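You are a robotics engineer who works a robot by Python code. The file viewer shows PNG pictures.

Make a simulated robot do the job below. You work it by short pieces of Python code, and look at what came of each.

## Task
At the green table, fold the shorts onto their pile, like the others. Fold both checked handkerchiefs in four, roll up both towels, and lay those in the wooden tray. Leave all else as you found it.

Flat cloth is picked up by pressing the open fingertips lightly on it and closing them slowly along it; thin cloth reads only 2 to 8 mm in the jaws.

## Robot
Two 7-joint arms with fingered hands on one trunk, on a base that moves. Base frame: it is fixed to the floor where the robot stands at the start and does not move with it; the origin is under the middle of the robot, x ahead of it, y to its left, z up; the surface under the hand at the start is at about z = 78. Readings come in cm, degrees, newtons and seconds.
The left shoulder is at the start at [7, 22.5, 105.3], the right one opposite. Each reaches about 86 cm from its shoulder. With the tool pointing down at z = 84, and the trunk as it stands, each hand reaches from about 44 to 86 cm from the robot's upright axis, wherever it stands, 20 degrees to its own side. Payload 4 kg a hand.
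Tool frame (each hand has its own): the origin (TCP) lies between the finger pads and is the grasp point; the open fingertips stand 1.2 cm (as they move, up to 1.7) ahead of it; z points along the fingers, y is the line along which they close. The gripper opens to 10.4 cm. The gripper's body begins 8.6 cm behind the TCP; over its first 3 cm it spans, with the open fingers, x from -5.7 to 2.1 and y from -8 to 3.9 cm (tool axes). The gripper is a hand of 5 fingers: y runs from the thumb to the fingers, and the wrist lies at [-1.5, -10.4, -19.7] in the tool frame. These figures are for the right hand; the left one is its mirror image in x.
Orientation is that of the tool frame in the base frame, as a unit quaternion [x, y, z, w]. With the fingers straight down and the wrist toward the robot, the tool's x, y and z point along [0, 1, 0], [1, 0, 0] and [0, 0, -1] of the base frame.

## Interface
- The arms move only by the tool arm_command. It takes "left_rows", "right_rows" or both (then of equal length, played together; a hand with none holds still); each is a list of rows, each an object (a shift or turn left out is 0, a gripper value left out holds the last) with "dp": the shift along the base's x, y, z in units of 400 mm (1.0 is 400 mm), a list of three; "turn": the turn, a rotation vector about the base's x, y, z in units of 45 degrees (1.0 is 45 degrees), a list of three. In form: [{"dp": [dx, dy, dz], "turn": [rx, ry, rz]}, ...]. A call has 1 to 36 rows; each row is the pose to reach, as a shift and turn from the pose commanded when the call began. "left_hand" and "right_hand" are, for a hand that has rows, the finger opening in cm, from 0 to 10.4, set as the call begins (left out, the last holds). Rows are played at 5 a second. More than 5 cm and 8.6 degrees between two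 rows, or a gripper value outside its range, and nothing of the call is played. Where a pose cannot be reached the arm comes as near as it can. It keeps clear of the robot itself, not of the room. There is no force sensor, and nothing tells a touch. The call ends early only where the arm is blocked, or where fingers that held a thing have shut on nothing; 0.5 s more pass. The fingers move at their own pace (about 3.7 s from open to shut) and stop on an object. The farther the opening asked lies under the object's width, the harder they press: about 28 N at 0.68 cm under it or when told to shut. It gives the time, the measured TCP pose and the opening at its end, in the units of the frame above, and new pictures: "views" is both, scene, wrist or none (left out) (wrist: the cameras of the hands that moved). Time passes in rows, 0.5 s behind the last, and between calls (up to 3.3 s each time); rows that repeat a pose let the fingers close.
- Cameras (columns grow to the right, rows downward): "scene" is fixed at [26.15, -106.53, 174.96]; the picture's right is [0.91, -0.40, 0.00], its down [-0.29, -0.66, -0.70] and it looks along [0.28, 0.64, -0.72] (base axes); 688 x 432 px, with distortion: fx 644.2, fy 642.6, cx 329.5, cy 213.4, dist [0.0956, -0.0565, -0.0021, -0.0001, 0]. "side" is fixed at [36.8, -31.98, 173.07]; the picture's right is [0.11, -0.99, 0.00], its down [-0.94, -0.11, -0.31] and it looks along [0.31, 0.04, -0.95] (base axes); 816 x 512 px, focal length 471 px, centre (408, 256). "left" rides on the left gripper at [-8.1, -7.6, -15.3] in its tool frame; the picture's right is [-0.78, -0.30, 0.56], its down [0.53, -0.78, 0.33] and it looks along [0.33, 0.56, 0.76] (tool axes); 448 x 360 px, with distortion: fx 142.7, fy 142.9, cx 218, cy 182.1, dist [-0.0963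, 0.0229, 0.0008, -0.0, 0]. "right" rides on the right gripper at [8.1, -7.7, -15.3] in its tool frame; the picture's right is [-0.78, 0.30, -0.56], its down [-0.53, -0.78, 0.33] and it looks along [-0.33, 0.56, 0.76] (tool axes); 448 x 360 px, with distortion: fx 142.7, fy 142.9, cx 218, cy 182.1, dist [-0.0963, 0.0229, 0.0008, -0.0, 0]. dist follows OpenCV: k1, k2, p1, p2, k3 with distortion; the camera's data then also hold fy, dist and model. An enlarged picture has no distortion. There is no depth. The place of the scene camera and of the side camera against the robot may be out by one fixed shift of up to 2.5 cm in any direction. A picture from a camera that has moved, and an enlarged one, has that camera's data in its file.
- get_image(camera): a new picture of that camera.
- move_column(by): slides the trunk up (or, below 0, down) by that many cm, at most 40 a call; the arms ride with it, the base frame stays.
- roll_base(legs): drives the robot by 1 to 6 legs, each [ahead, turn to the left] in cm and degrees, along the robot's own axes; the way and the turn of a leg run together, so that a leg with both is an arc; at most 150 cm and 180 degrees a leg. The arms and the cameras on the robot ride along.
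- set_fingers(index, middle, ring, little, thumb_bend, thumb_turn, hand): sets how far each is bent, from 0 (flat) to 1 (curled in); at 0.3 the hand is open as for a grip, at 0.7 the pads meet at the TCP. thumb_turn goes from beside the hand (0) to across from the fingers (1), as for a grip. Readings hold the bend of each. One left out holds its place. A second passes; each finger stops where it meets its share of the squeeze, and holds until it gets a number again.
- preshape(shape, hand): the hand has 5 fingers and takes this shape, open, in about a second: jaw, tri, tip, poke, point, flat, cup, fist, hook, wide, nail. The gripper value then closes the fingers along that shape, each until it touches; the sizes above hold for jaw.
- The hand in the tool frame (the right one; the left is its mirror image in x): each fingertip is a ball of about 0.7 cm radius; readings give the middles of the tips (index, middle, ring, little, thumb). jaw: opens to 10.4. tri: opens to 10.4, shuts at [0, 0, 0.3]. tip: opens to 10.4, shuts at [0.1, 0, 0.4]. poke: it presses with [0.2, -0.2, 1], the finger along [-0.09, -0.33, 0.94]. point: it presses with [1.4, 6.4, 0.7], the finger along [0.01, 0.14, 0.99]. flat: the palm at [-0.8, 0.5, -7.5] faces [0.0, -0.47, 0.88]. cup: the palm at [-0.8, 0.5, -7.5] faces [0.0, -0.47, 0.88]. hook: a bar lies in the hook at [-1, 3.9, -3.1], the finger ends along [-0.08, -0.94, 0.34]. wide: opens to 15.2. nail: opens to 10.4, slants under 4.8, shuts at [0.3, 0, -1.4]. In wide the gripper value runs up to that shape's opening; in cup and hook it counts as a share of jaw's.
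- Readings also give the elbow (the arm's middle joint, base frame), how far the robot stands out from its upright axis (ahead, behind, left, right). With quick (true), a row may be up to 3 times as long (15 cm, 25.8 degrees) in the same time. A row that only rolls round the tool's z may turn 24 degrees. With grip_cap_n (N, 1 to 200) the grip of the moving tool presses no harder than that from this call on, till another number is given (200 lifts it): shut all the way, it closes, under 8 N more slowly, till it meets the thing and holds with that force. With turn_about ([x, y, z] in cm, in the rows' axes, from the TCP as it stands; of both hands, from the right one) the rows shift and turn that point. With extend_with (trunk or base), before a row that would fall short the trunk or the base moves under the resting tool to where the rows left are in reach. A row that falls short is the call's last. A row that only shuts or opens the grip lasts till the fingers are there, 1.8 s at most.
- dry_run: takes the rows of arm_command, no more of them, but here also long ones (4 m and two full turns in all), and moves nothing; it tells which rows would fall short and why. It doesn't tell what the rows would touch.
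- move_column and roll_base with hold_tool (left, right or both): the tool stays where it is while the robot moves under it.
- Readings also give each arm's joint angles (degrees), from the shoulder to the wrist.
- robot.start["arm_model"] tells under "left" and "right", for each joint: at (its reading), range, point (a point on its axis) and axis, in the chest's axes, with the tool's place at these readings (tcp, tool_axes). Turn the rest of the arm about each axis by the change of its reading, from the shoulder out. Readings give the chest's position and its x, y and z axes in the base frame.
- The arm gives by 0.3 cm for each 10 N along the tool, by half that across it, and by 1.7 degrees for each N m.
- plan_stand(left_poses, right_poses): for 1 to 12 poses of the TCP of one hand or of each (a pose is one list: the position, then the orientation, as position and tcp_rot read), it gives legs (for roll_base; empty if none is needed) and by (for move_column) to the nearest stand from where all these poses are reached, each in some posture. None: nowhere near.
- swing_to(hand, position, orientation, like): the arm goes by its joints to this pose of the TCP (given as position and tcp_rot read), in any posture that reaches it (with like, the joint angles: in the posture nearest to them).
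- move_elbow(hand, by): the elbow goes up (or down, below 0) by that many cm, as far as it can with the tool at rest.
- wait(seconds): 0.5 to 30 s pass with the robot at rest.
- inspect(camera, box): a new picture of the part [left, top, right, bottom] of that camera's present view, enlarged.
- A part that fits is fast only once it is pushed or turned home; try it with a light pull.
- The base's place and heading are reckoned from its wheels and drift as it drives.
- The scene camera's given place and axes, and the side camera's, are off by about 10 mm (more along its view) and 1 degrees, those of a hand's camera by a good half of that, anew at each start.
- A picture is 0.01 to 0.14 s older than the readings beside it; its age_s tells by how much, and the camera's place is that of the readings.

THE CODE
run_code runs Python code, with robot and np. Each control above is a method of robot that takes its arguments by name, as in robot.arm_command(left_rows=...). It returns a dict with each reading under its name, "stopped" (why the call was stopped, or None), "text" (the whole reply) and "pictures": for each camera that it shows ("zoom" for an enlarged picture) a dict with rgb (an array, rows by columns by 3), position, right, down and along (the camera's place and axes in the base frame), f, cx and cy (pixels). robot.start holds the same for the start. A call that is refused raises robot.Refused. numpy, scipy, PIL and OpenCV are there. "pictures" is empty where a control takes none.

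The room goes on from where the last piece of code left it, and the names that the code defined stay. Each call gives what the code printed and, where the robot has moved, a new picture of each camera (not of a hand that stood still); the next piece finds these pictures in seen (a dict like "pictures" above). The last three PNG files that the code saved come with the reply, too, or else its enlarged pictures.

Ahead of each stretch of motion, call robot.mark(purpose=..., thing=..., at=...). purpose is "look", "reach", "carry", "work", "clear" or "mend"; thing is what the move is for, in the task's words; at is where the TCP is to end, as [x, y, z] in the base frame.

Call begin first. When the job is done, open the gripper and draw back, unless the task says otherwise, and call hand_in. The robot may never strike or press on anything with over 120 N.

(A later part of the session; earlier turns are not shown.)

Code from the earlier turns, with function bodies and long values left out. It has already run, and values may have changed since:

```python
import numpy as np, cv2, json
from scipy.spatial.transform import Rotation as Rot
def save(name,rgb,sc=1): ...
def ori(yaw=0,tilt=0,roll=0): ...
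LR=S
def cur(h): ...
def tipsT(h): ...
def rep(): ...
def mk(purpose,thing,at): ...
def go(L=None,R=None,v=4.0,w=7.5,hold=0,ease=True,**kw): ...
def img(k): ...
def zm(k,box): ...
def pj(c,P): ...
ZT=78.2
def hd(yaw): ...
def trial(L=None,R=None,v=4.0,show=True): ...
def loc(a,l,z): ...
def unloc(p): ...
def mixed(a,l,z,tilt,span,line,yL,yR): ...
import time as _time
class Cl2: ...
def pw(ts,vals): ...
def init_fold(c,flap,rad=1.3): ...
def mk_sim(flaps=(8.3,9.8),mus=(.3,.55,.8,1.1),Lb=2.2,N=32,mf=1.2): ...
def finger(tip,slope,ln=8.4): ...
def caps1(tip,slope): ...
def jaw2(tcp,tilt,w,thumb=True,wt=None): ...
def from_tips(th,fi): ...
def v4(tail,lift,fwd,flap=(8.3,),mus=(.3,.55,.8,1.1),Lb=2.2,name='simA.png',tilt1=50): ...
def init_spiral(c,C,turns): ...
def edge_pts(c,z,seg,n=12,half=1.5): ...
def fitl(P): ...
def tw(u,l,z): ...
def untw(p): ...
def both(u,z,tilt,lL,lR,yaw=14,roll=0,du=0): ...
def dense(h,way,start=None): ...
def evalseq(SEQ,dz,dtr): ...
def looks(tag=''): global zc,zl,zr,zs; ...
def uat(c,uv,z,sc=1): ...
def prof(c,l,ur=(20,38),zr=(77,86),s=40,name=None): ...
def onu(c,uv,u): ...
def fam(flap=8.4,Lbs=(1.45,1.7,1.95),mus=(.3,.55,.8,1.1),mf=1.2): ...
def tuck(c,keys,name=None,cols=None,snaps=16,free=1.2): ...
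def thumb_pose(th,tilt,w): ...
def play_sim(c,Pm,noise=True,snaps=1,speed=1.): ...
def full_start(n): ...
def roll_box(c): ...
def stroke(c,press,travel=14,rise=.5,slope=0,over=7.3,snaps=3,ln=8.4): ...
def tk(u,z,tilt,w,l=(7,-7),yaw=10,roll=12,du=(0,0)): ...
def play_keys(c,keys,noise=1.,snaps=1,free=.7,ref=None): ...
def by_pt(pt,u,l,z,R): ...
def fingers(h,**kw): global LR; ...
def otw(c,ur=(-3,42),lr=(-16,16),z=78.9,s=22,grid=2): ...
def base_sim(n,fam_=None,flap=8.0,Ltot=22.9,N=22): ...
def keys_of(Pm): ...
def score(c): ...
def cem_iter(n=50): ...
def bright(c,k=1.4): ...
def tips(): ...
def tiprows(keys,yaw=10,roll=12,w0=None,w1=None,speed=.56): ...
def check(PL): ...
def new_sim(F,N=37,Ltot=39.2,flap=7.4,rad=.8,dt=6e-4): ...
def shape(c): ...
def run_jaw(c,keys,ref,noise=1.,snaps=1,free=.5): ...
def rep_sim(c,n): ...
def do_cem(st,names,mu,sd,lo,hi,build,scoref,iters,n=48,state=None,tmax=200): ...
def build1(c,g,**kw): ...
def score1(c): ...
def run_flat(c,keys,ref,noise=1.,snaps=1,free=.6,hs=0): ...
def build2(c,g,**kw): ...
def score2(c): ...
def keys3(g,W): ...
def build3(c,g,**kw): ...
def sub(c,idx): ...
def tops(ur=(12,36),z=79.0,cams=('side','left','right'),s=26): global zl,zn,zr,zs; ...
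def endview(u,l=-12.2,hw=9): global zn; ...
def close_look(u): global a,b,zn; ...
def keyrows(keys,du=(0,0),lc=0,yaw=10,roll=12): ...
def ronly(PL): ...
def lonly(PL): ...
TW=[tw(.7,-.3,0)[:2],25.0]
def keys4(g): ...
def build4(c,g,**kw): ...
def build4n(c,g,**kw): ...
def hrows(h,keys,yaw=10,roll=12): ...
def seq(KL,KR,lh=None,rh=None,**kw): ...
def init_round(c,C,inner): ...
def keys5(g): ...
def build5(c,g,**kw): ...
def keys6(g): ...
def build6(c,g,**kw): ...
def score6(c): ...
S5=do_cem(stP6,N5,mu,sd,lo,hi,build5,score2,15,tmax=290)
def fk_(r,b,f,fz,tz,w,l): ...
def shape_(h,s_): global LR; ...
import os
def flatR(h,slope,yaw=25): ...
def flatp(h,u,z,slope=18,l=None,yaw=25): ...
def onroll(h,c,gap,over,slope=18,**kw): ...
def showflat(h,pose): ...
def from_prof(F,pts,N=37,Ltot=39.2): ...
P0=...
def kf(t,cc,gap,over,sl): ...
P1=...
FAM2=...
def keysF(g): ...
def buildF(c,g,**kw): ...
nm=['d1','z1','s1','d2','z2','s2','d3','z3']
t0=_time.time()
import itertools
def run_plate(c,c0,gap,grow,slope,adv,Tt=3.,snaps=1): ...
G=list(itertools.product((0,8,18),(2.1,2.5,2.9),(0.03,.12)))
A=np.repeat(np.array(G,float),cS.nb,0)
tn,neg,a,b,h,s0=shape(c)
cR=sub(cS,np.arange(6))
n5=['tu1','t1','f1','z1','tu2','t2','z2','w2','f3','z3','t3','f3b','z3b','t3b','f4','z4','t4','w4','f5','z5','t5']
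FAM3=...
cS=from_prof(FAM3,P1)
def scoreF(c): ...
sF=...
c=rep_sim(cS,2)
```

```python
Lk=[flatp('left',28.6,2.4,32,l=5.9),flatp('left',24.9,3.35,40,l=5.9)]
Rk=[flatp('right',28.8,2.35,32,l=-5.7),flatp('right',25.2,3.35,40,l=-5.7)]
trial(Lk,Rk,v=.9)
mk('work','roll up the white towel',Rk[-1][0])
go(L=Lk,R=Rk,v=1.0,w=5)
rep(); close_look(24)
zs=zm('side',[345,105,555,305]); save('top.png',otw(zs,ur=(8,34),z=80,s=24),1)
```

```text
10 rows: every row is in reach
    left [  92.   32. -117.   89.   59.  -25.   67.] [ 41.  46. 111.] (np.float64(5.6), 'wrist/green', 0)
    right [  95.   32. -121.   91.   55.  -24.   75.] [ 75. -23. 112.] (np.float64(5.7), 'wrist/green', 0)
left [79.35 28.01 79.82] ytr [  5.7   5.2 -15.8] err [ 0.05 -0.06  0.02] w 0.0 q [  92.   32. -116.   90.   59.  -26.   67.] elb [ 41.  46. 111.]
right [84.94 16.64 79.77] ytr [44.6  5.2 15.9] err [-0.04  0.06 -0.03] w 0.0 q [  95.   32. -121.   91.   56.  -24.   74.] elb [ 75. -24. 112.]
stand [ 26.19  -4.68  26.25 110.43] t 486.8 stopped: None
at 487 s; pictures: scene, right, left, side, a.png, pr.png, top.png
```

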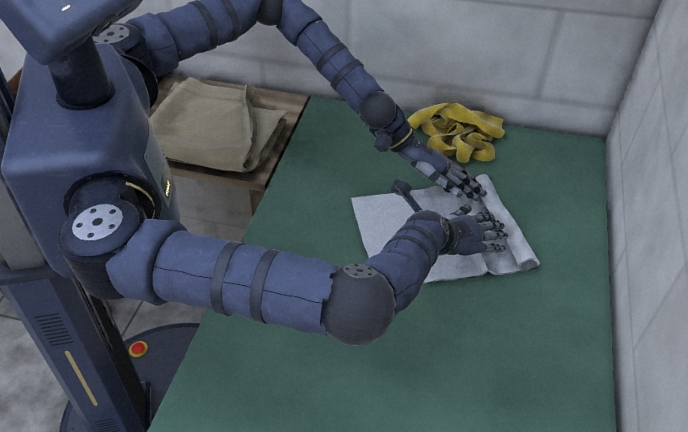

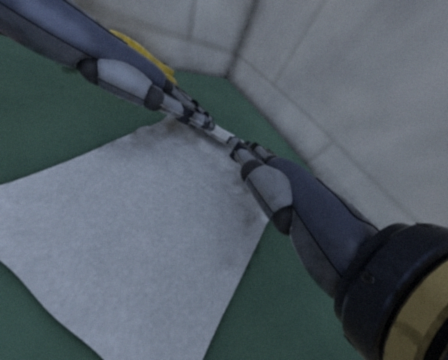

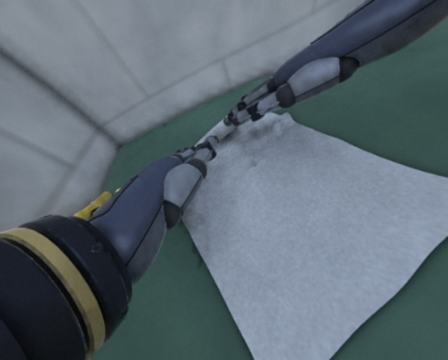

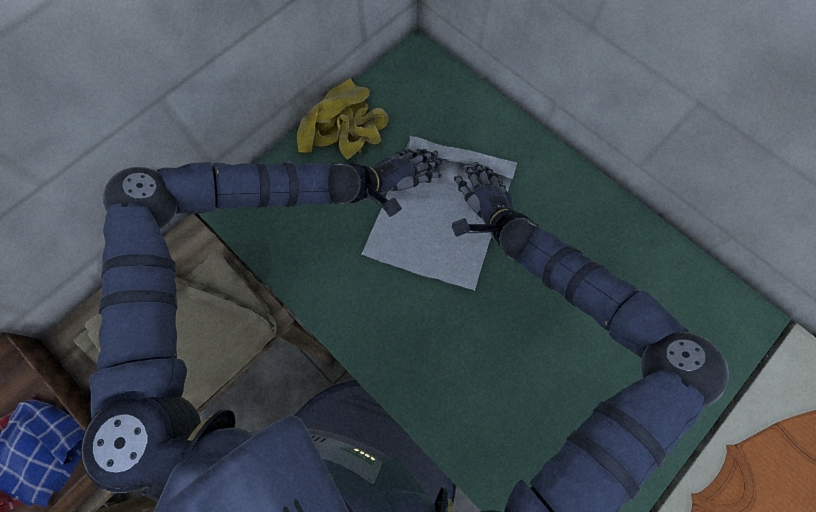

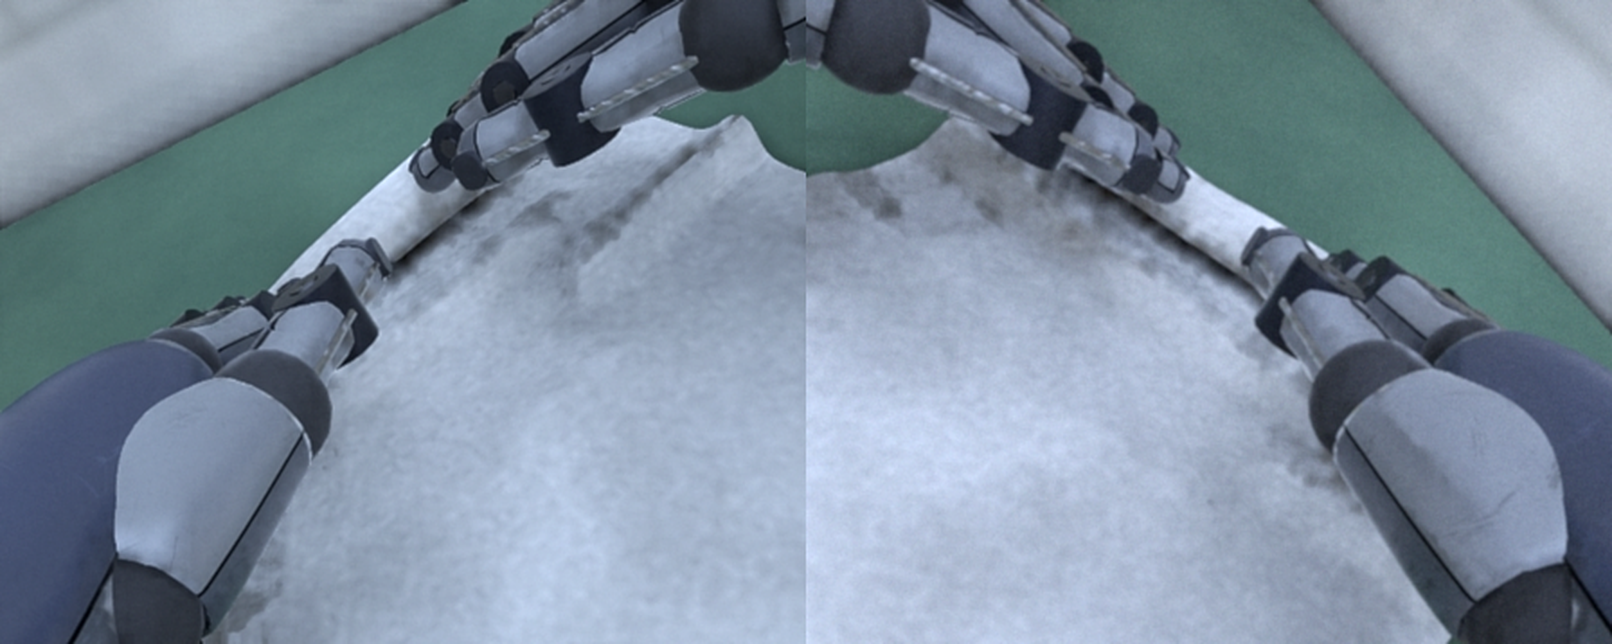

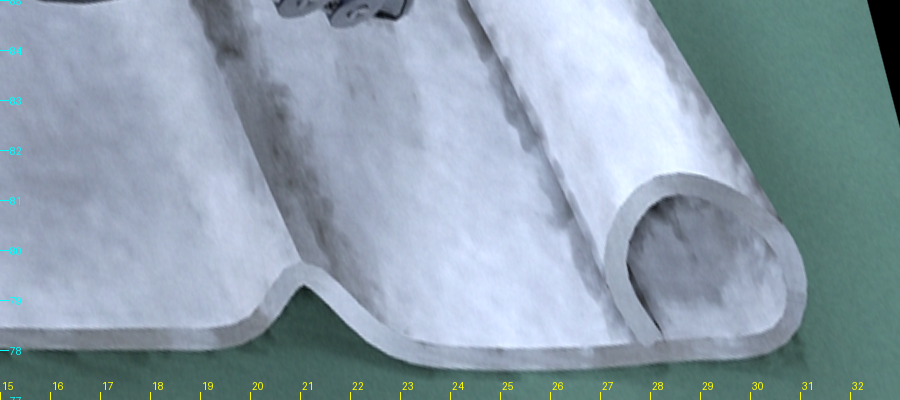

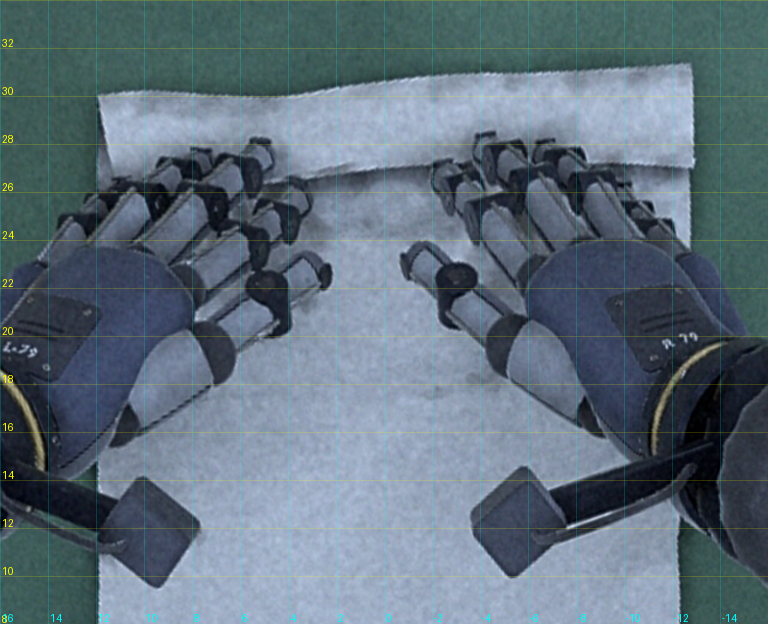

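```python
c=img('scene'); uv=pj(c,tw(27,0,80)); z1=zm('scene',[int(uv[0]-75),int(uv[1]-65),int(uv[0]+65),int(uv[1]+60)]); save('a.png',bright(z1,1.3),1.8)
uv=pj(img('side'),tw(28,11,80)); z2=zm('side',[int(uv[0]-30),int(uv[1]-22),int(uv[0]+30),int(uv[1]+22)]); save('b.png',bright(z2,1.5),1.3)
endview(27,hw=8)
```

```text
at 487 s; pictures: a.png, b.png, pr.png
```

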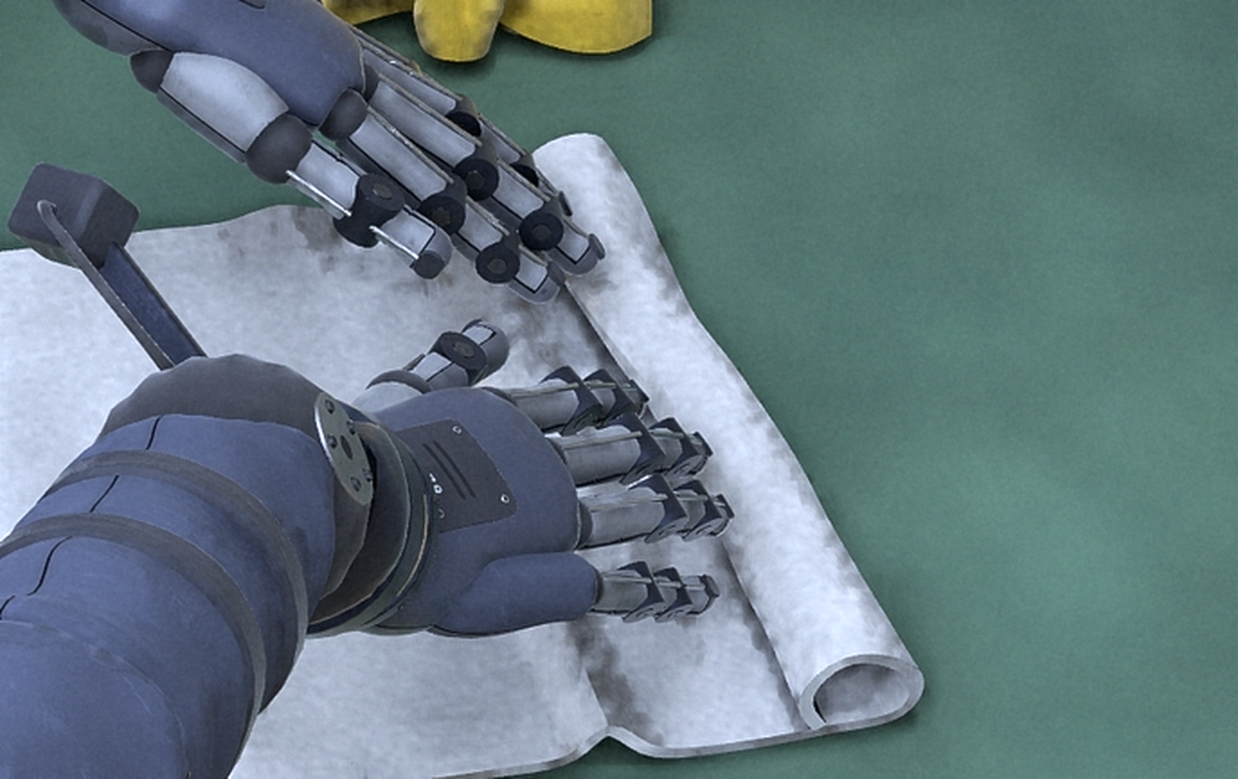

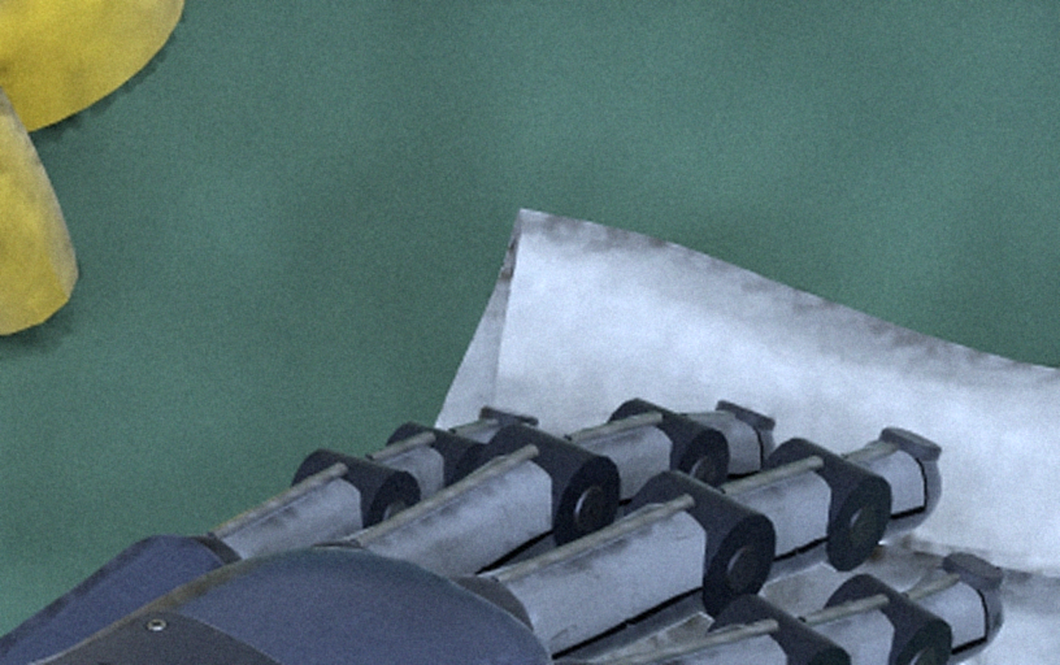

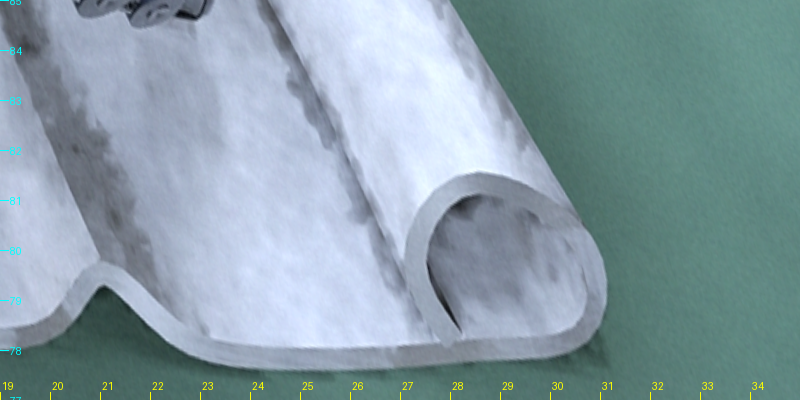

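```python
c=img('scene'); uv=pj(c,tw(26,-11,79.5)); z1=zm('scene',[int(uv[0]-45),int(uv[1]-35),int(uv[0]+30),int(uv[1]+22)])
g=z1['rgb'].astype(float); g=np.clip((g-70)*2.1,0,255).astype(np.uint8); save('a.png',g,2)
z2=zm('scene',[400,92,512,170]); save('b.png',bright(z2,1.5),2)
```

```text
at 487 s; pictures: a.png, b.png
```

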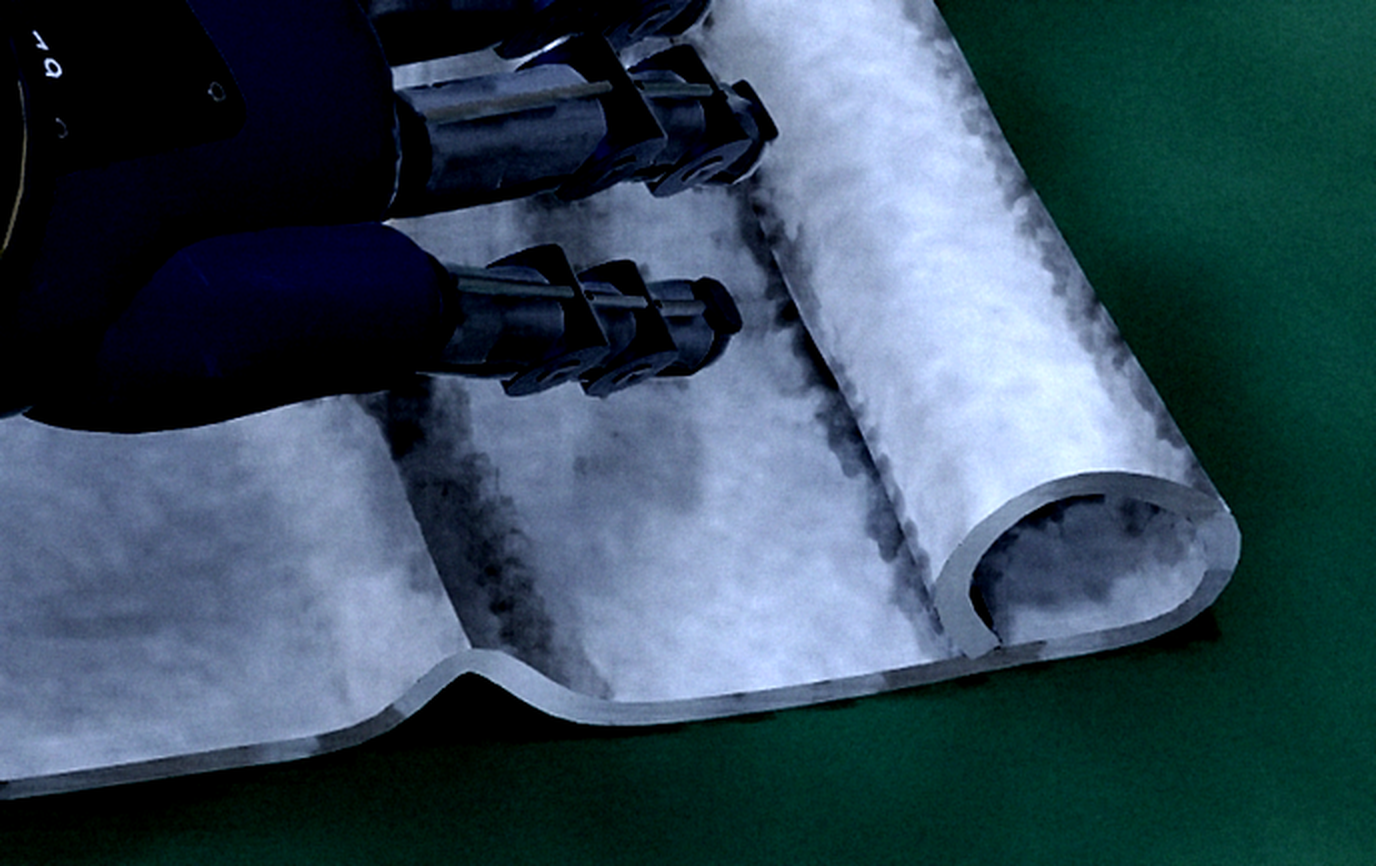

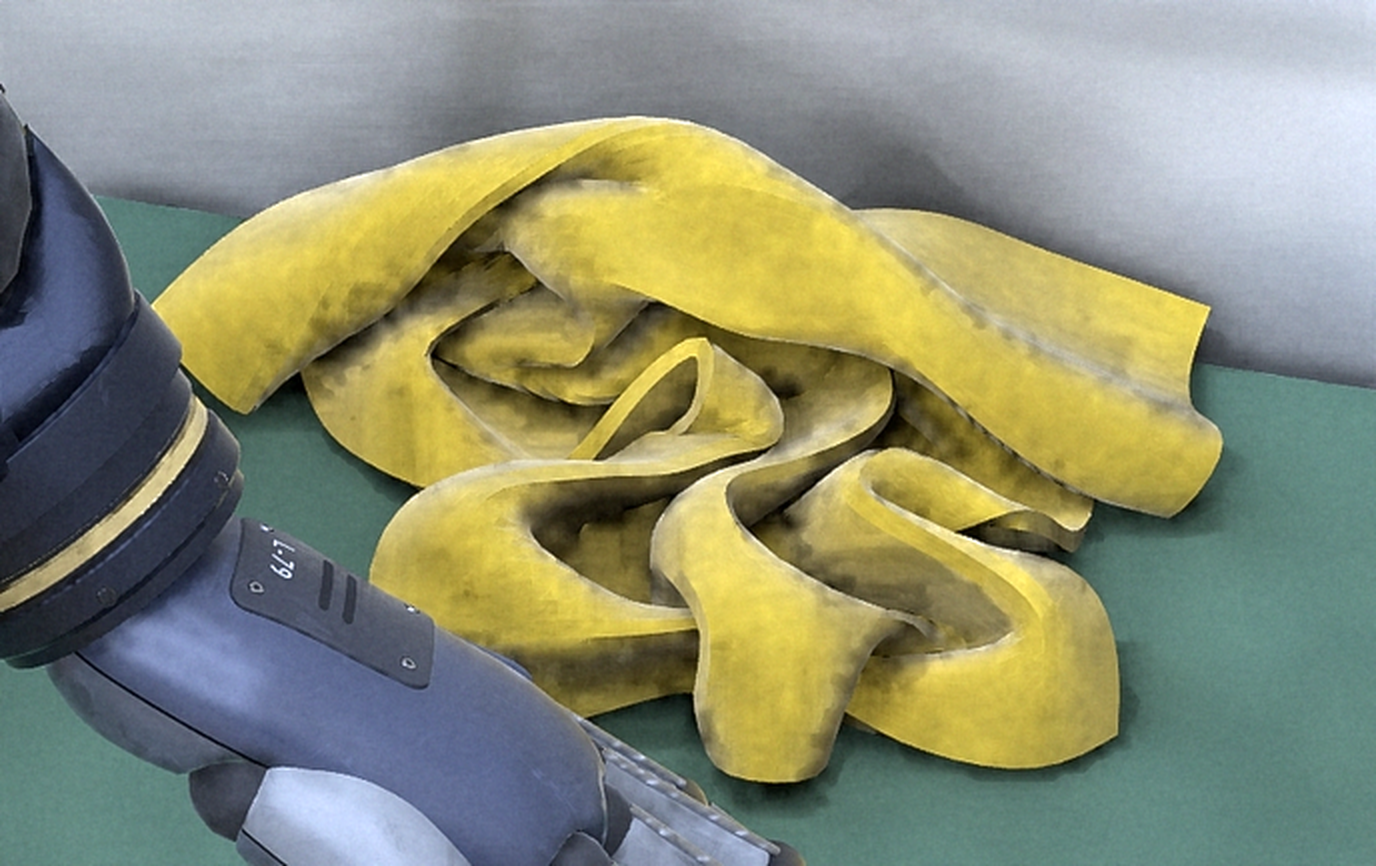

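```python
def from_nodes(F,nodes,N=20,Ltot=39.2):
    "nodes from the inner end back to the table; link lengths are made exact"
    F=np.array(F,float); c=Cl2(F[:,0],F[:,1],F[:,4],F[:,2],N=N,Ltot=Ltot,t=.45,dt=6e-4)
    c.kf=(F[:,3]*c.l/3)[:,None]; c.tf=np.zeros((c.nb,N-1))
    z=np.array([complex(*p) for p in nodes]); z=np.r_[z,z[-1].real-45+.225j]; s=np.r_[0,np.cumsum(abs(np.diff(z)))]; S=np.linspace(0,s[-1],6000); zz=np.interp(S,s,z.real)+1j*np.interp(S,s,z.imag)
    x=[zz[0]]; k=0
    for i in range(N):
        k+=np.argmax(abs(zz[k:]-x[-1])>=c.l); x.append(x[-1]+(zz[k]-x[-1])/abs(zz[k]-x[-1])*c.l)
    c.x[:]=np.array(x[::-1]); c.v[:]=0; return c
F=np.array([[Lb,mc,mf,bf,.6] for Lb in (1.8,2.1,2.4) for mc,mf in ((.4,.8),(.8,.8),(.8,1.3)) for bf in (.05,.2)])
c=from_nodes(F,P0[::-1]); c.run(.6,None,1)
run_flat(c,[kf(0,28.1,3.6,6.2,18),kf(.5,28.1,2.1,6.2,18),kf(.8,28.1,2.1,6.2,18)],0,noise=0,free=0)
run_flat(c,[kf(0,28.1,2.1,6.2,18),kf(1.2,25.4,2.4,3.5,18)],0,noise=0,snaps=2,free=0)
run_flat(c,[(0,28.9,2.1,18),(.6,28.8,2.3,32),(1.6,25.2,3.3,40)],0,noise=0,snaps=3,free=.6)
c.draw('simA.png',xr=(20,34),h=5,sc=12); print(F)
```

```text
[[1.8  0.4  0.8  0.05 0.6 ]
 [1.8  0.4  0.8  0.2  0.6 ]
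 [1.8  0.8  0.8  0.05 0.6 ]
 [1.8  0.8  0.8  0.2  0.6 ]
 [1.8  0.8  1.3  0.05 0.6 ]
 [1.8  0.8  1.3  0.2  0.6 ]
 [2.1  0.4  0.8  0.05 0.6 ]
 [2.1  0.4  0.8  0.2  0.6 ]
 [2.1  0.8  0.8  0.05 0.6 ]
 [2.1  0.8  0.8  0.2  0.6 ]
 [2.1  0.8  1.3  0.05 0.6 ]
 [2.1  0.8  1.3  0.2  0.6 ]
 [2.4  0.4  0.8  0.05 0.6 ]
 [2.4  0.4  0.8  0.2  0.6 ]
 [2.4  0.8  0.8  0.05 0.6 ]
 [2.4  0.8  0.8  0.2  0.6 ]
 [2.4  0.8  1.3  0.05 0.6 ]
 [2.4  0.8  1.3  0.2  0.6 ]]
at 487 s; pictures: simA.png
```

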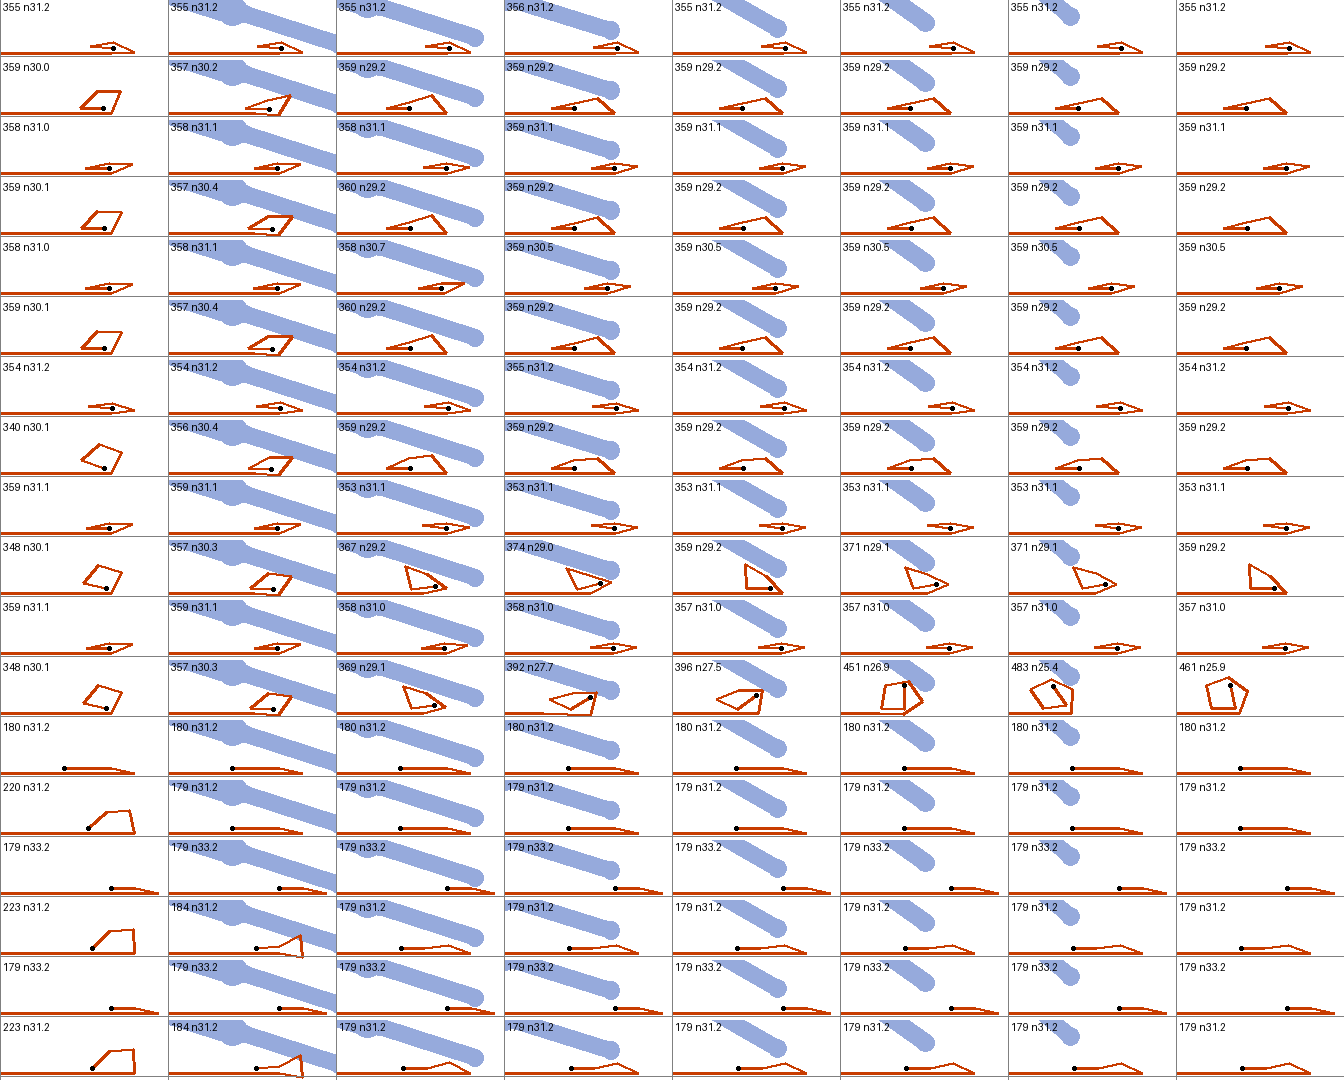

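```python
Rk=[flatp('right',24.0,2.2,40,l=-8.0),flatp('right',24.0,1.0,40,l=-8.3),flatp('right',25.5,1.0,40,l=-8.3)]
mk('mend','smooth the white towel',Rk[-1][0])
go(R=Rk,v=[1.5,.7,.6])
rep(); endview(26)
zs=zm('side',[345,105,555,305]); save('top.png',otw(zs,ur=(-2,36),z=80,s=24),1)
```

```text
left [79.35 27.99 79.77] ytr [  5.6   5.3 -15.8] err [ 0.06 -0.08 -0.03] w 0.0 q [  91.   32. -116.   90.   58.  -25.   67.] elb [ 41.  46. 111.]
right [86.35 14.44 77.41] ytr [44.6  5.2 15.9] err [-0.    0.08 -0.04] w 0.0 q [  93.   34. -123.   89.   54.  -20.   73.] elb [ 75. -25. 111.]
stand [ 26.19  -4.68  26.25 110.7 ] t 488.8 stopped: None
at 489 s; pictures: scene, right, side, pr.png, top.png
```

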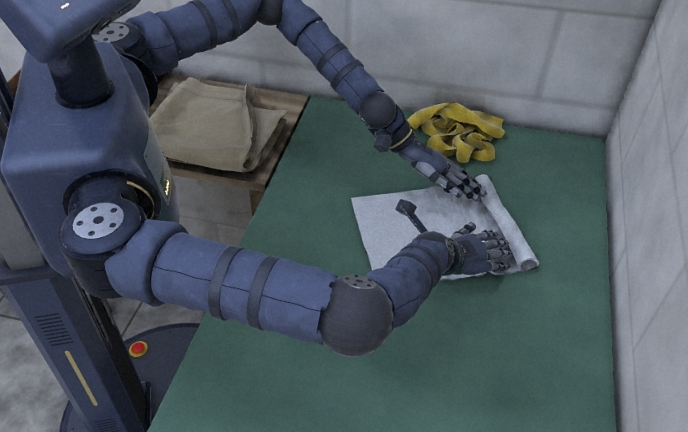

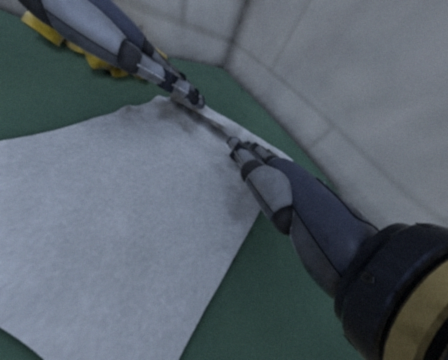

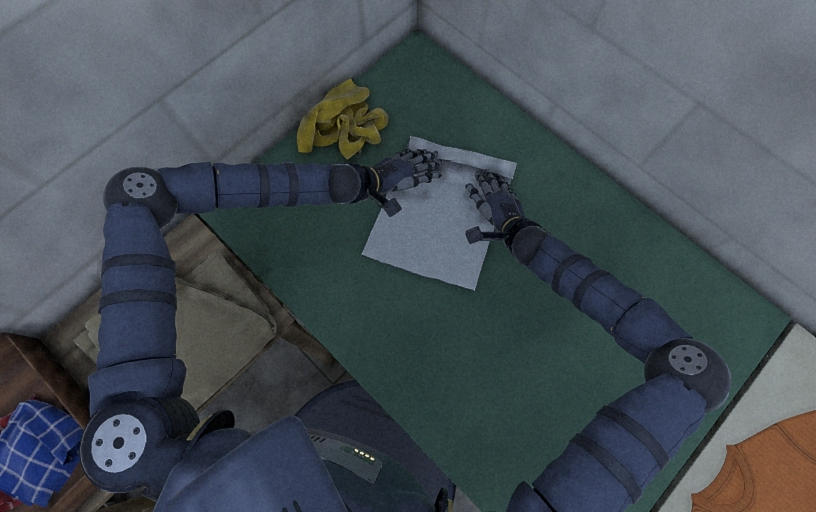

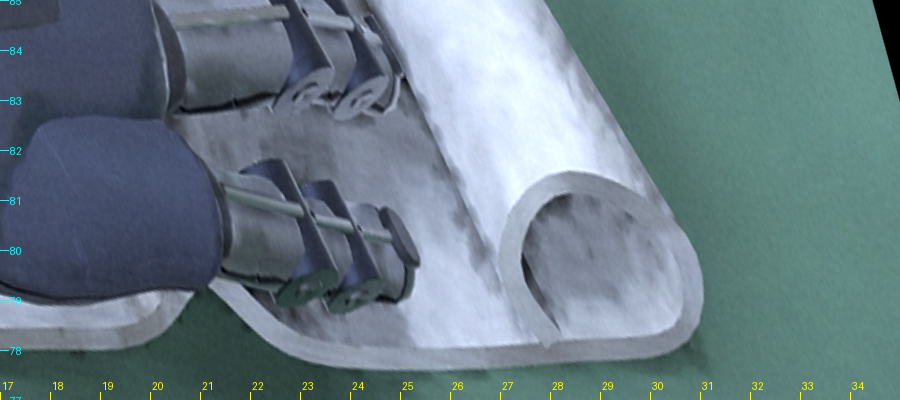

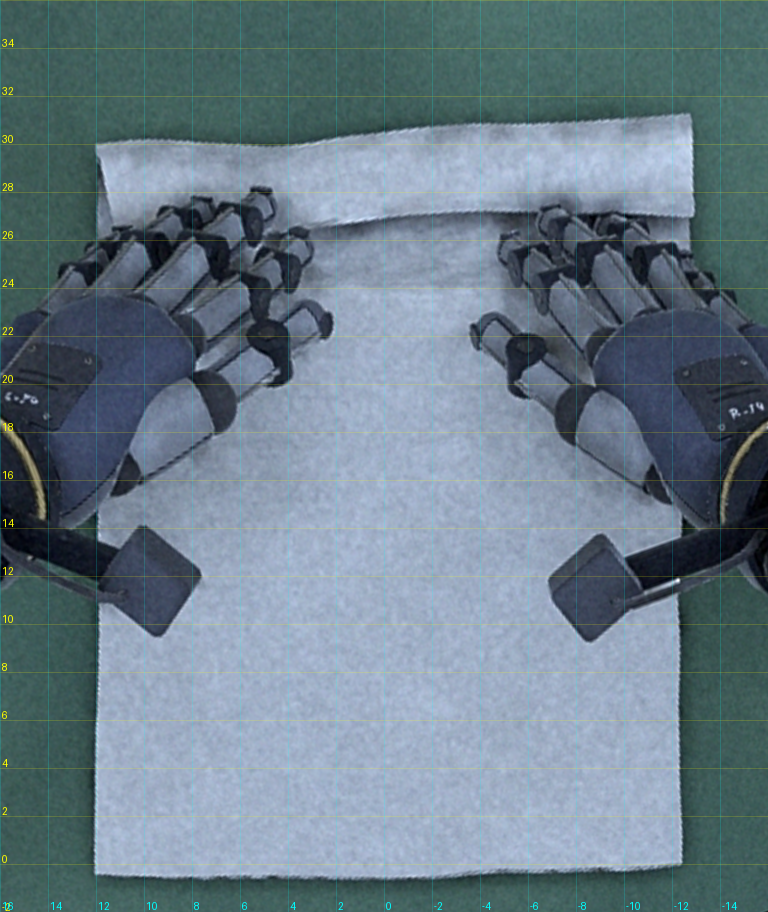

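```python
print(np.array([untw(q)-[0,0,ZT] for q in tipsT('right')]).round(2), LR['right_bend'], LR['right_fingertips'])
print(np.array([untw(q)-[0,0,ZT] for q in tipsT('left')]).round(2), LR['left_bend'])
close_look(25)
import shutil; print(shutil.which('gcc'),shutil.which('cc'),shutil.which('clang'),os.cpu_count())
try:
    import numba; print('numba')
except Exception as e: print(e)
```

```text
[[ 24.5   -5.46   2.67]
 [ 26.07  -7.02   1.79]
 [ 26.    -9.54   1.48]
 [ 24.38 -12.41   1.46]
 [ 19.88  -4.8    5.3 ]] [0.0, 0.0, 0.01, 0.02, 0.7, 0.0] [[1.17, 9.65, -2.4], [-0.99, 10.58, -2.01], [-3.33, 9.7, -2.44], [-5.42, 7.27, -3.23], [3.98, 5.71, -4.7]]
[[23.59  3.12  4.62]
 [25.54  4.74  4.05]
 [25.35  7.08  3.8 ]
 [24.06 10.16  4.22]
 [19.19  2.38  7.6 ]] [0.01, 0.0, 0.01, 0.0, 0.7, 0.0]
None None None 2
No module named 'numba'
at 489 s; pictures: a.png, pr.png
```

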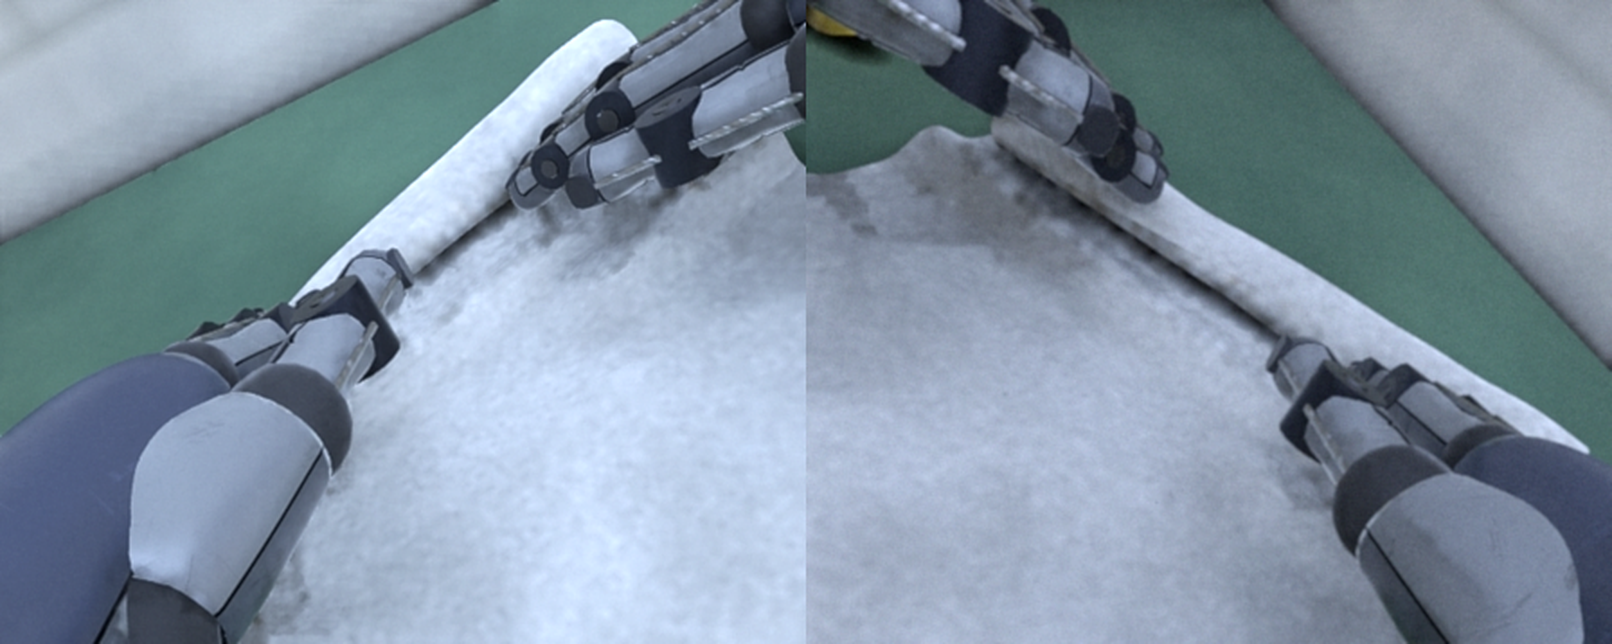

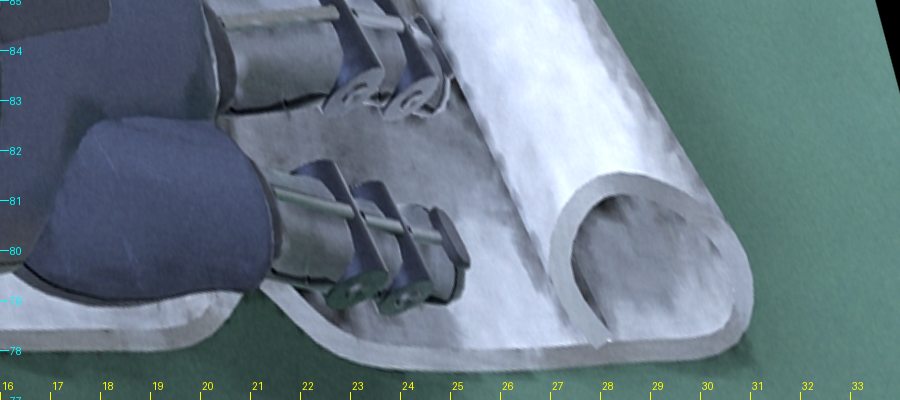

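```python
FT=np.array([[1.17,9.65,-2.4],[-.99,10.58,-2.01],[-3.33,9.7,-2.44],[-5.42,7.27,-3.23],[3.98,5.71,-4.7]])
def flatR(h,slope,yaw=25):
    sg=1 if h=='right' else -1
    return Rot.from_rotvec(hd(TW[1]+90)*np.radians(slope)).as_matrix()@ori(TW[1]+sg*yaw,38,0)
def flatp(h,u,z,slope=18,l=None,yaw=25):
    "flat hand by the point between middle and ring tips: towel u, height over the table"
    sg=1 if h=='right' else -1; l=-sg*5.7 if l is None else l
    R=flatR(h,slope,yaw); return (tw(u,l,ZT+z)-R@np.array([-2.16*sg,10.14,-2.22]),R)
def tipw(h): return np.array([untw(q)-[0,0,ZT] for q in tipsT(h)]).round(2)
p,R=cur('right'); e=hd(TW[1])
go(R=[(p+[0,0,-.6],R),(p+[0,0,-.6]+1.4*e,R)],v=.5)
rep(); print(tipw('right')); endview(26)
zs=zm('side',[345,105,555,305]); save('top.png',otw(zs,ur=(-2,36),z=80,s=24),1)
```

```text
left [79.36 27.98 79.77] ytr [  5.6   5.3 -15.8] err [ 0.06 -0.09 -0.03] w 0.0 q [  91.   32. -116.   90.   58.  -25.   67.] elb [ 41.  46. 111.]
right [87.61 15.05 76.78] ytr [44.6  5.3 15.8] err [-0.    0.1  -0.07] w 0.0 q [  93.   32. -124.   84.   58.  -17.   71.] elb [ 75. -23. 111.]
stand [ 26.19  -4.68  26.25 110.7 ] t 490.5 stopped: None
[[ 25.9   -5.44   2.05]
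 [ 27.48  -7.     1.18]
 [ 27.4   -9.52   0.87]
 [ 25.64 -12.45   0.77]
 [ 21.27  -4.78   4.67]]
at 491 s; pictures: scene, right, side, pr.png, top.png
```

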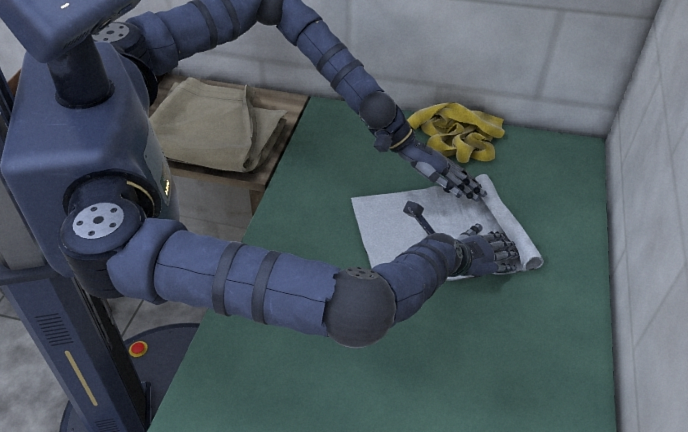

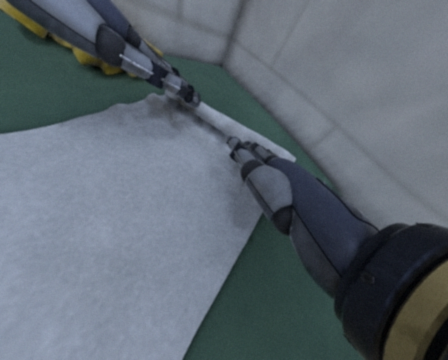

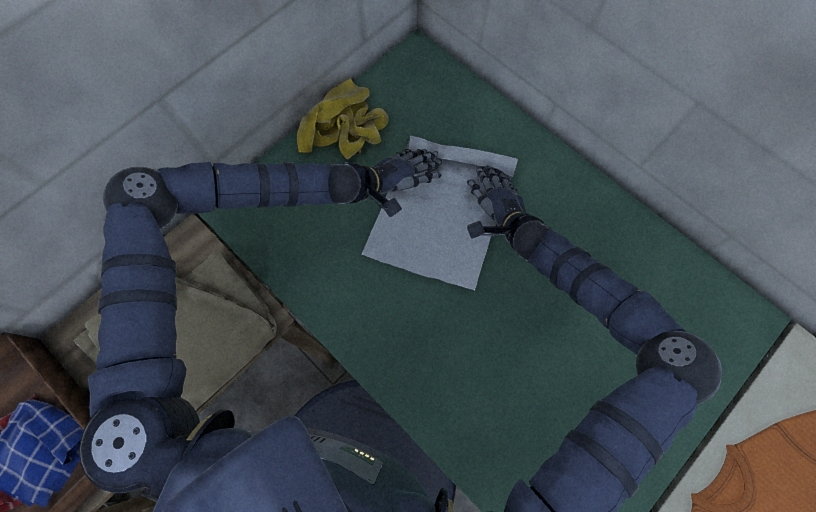

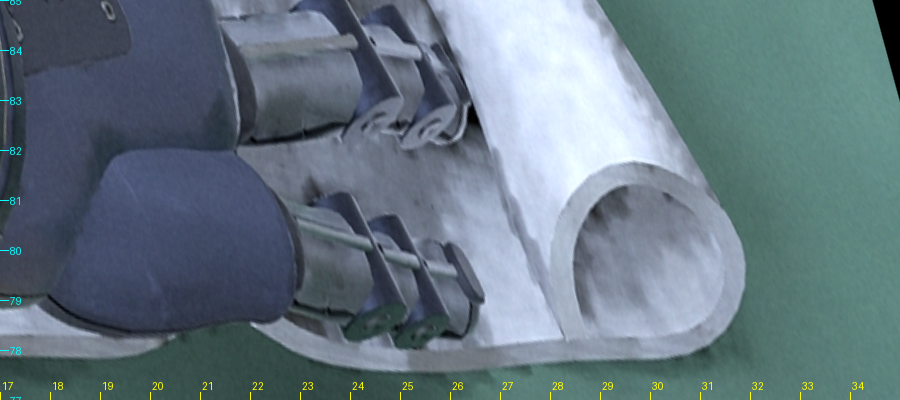

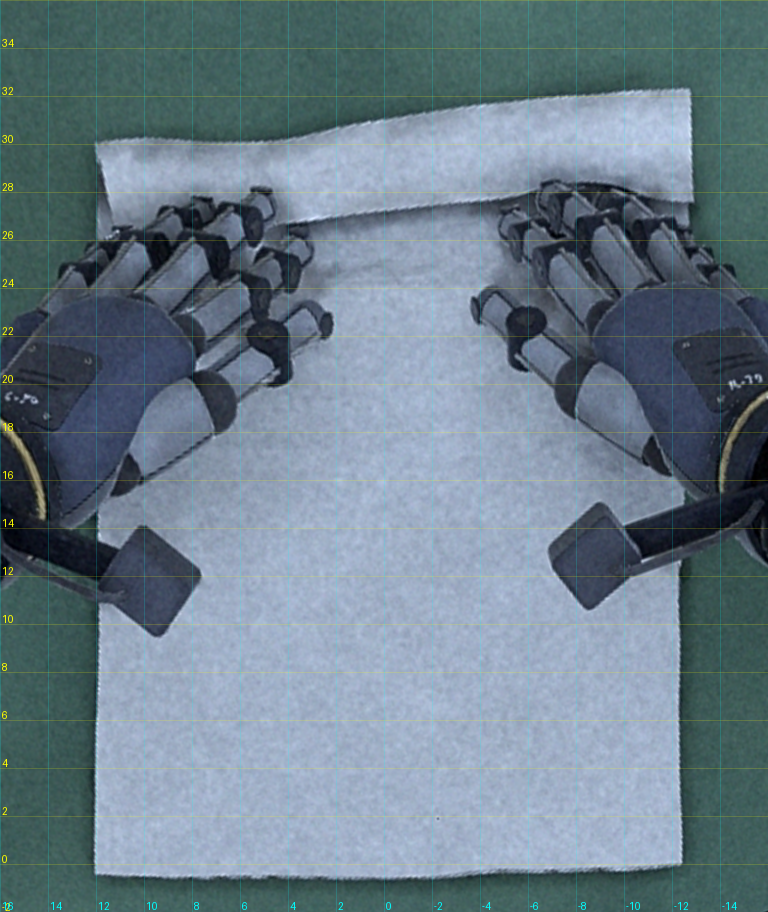

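```python
PR=[(29.5,.225),(30.7,.45),(31.4,1.1),(31.65,2.1),(31.3,3.1),(30.5,3.7),(29.6,3.9),(28.8,3.5),(28.3,2.6),(28.25,1.6),(28.5,.68)]
PR1=[(28.5,.225),(30,.4),(30.7,.95),(30.9,1.8),(30.5,2.8),(29.6,3.45),(28.6,3.7),(27.8,3.35),(27.3,2.4),(27.45,1.5),(28.05,.68)]
F=np.array([[Lb,mc,1.2,bf,.6] for Lb in (1.7,1.9,2.1,2.3) for mc in (.5,.9,1.4) for bf in (.03,.1,.25)])
for P in (PR,PR1):
    c=from_prof(F,P); e=np.diff(c.x,axis=1); c.run(1.2,None,1); tn,neg,a,b,h,_=shape(c)
    for i in range(0,len(F),3): print(F[i,:2],' | '.join('%d %.1f-%.1f h%.1f'%(tn[j],a[j],b[j],h[j]) for j in range(i,i+3)))
    print()
```

```text
[1.7 0.5] 179 28.8-34.5 h0.9 | 179 28.7-34.5 h0.9 | 187 28.3-33.9 h1.7
[1.7 0.9] 179 28.7-34.4 h0.9 | 179 28.4-34.2 h1.3 | 185 28.3-33.9 h1.7
[1.7 1.4] 179 28.6-34.4 h0.9 | 179 28.4-34.1 h1.3 | 184 28.3-33.9 h1.7
[1.9 0.5] 180 28.8-34.5 h0.9 | 185 28.2-33.8 h1.7 | 207 28.0-33.3 h2.3
[1.9 0.9] 179 28.7-34.4 h0.9 | 183 28.4-34.0 h1.6 | 206 28.3-33.6 h2.2
[1.9 1.4] 179 28.6-34.4 h0.9 | 183 28.3-33.9 h1.6 | 205 28.2-33.6 h2.2
[2.1 0.5] 193 27.6-33.4 h2.0 | 199 27.9-33.4 h2.2 | 219 27.7-33.2 h2.6
[2.1 0.9] 188 28.6-34.1 h1.7 | 200 28.5-33.9 h2.0 | 220 28.2-33.3 h2.5
[2.1 1.4] 187 28.5-34.1 h1.6 | 199 28.4-33.8 h2.0 | 219 28.3-33.4 h2.5
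[2.3 0.5] 196 27.2-33.3 h2.1 | 204 27.3-33.2 h2.4 | 229 27.5-32.8 h3.0
[2.3 0.9] 203 27.9-33.3 h2.3 | 209 28.1-33.4 h2.4 | 231 28.4-33.2 h2.8
[2.3 1.4] 201 28.6-34.0 h2.0 | 212 28.5-33.7 h2.3 | 232 28.5-33.3 h2.8

[1.7 0.5] 179 28.1-33.8 h0.9 | 179 28.0-33.7 h0.9 | 190 27.9-33.5 h1.6
[1.7 0.9] 179 28.1-33.8 h0.9 | 179 28.0-33.7 h0.9 | 187 27.8-33.4 h1.6
[1.7 1.4] 179 28.0-33.8 h0.9 | 179 28.0-33.7 h0.9 | 187 27.8-33.4 h1.6
[1.9 0.5] 179 28.1-33.8 h0.9 | 183 27.9-33.5 h1.5 | 213 27.9-33.1 h2.3
[1.9 0.9] 180 28.1-33.8 h0.9 | 180 28.0-33.6 h1.2 | 210 27.8-33.1 h2.2
[1.9 1.4] 179 28.1-33.8 h0.9 | 180 27.9-33.6 h1.4 | 209 27.8-33.1 h2.2
[2.1 0.5] 179 28.1-33.8 h0.9 | 200 27.5-32.9 h2.1 | 226 27.4-32.5 h2.7
[2.1 0.9] 179 28.0-33.7 h0.9 | 201 28.0-33.4 h1.9 | 227 27.9-32.8 h2.7
[2.1 1.4] 180 28.1-33.8 h0.9 | 199 28.0-33.4 h1.9 | 225 27.9-32.8 h2.7
[2.3 0.5] 201 27.0-32.6 h2.3 | 206 26.9-32.5 h2.4 | 233 26.9-32.2 h3.0
[2.3 0.9] 202 28.2-33.4 h2.0 | 212 27.8-32.9 h2.3 | 234 27.6-32.5 h2.9
[2.3 1.4] 202 28.3-33.5 h2.0 | 213 28.0-33.1 h2.3 | 236 27.9-32.5 h2.9
at 491 s; pictures: none, as the robot has not moved
```

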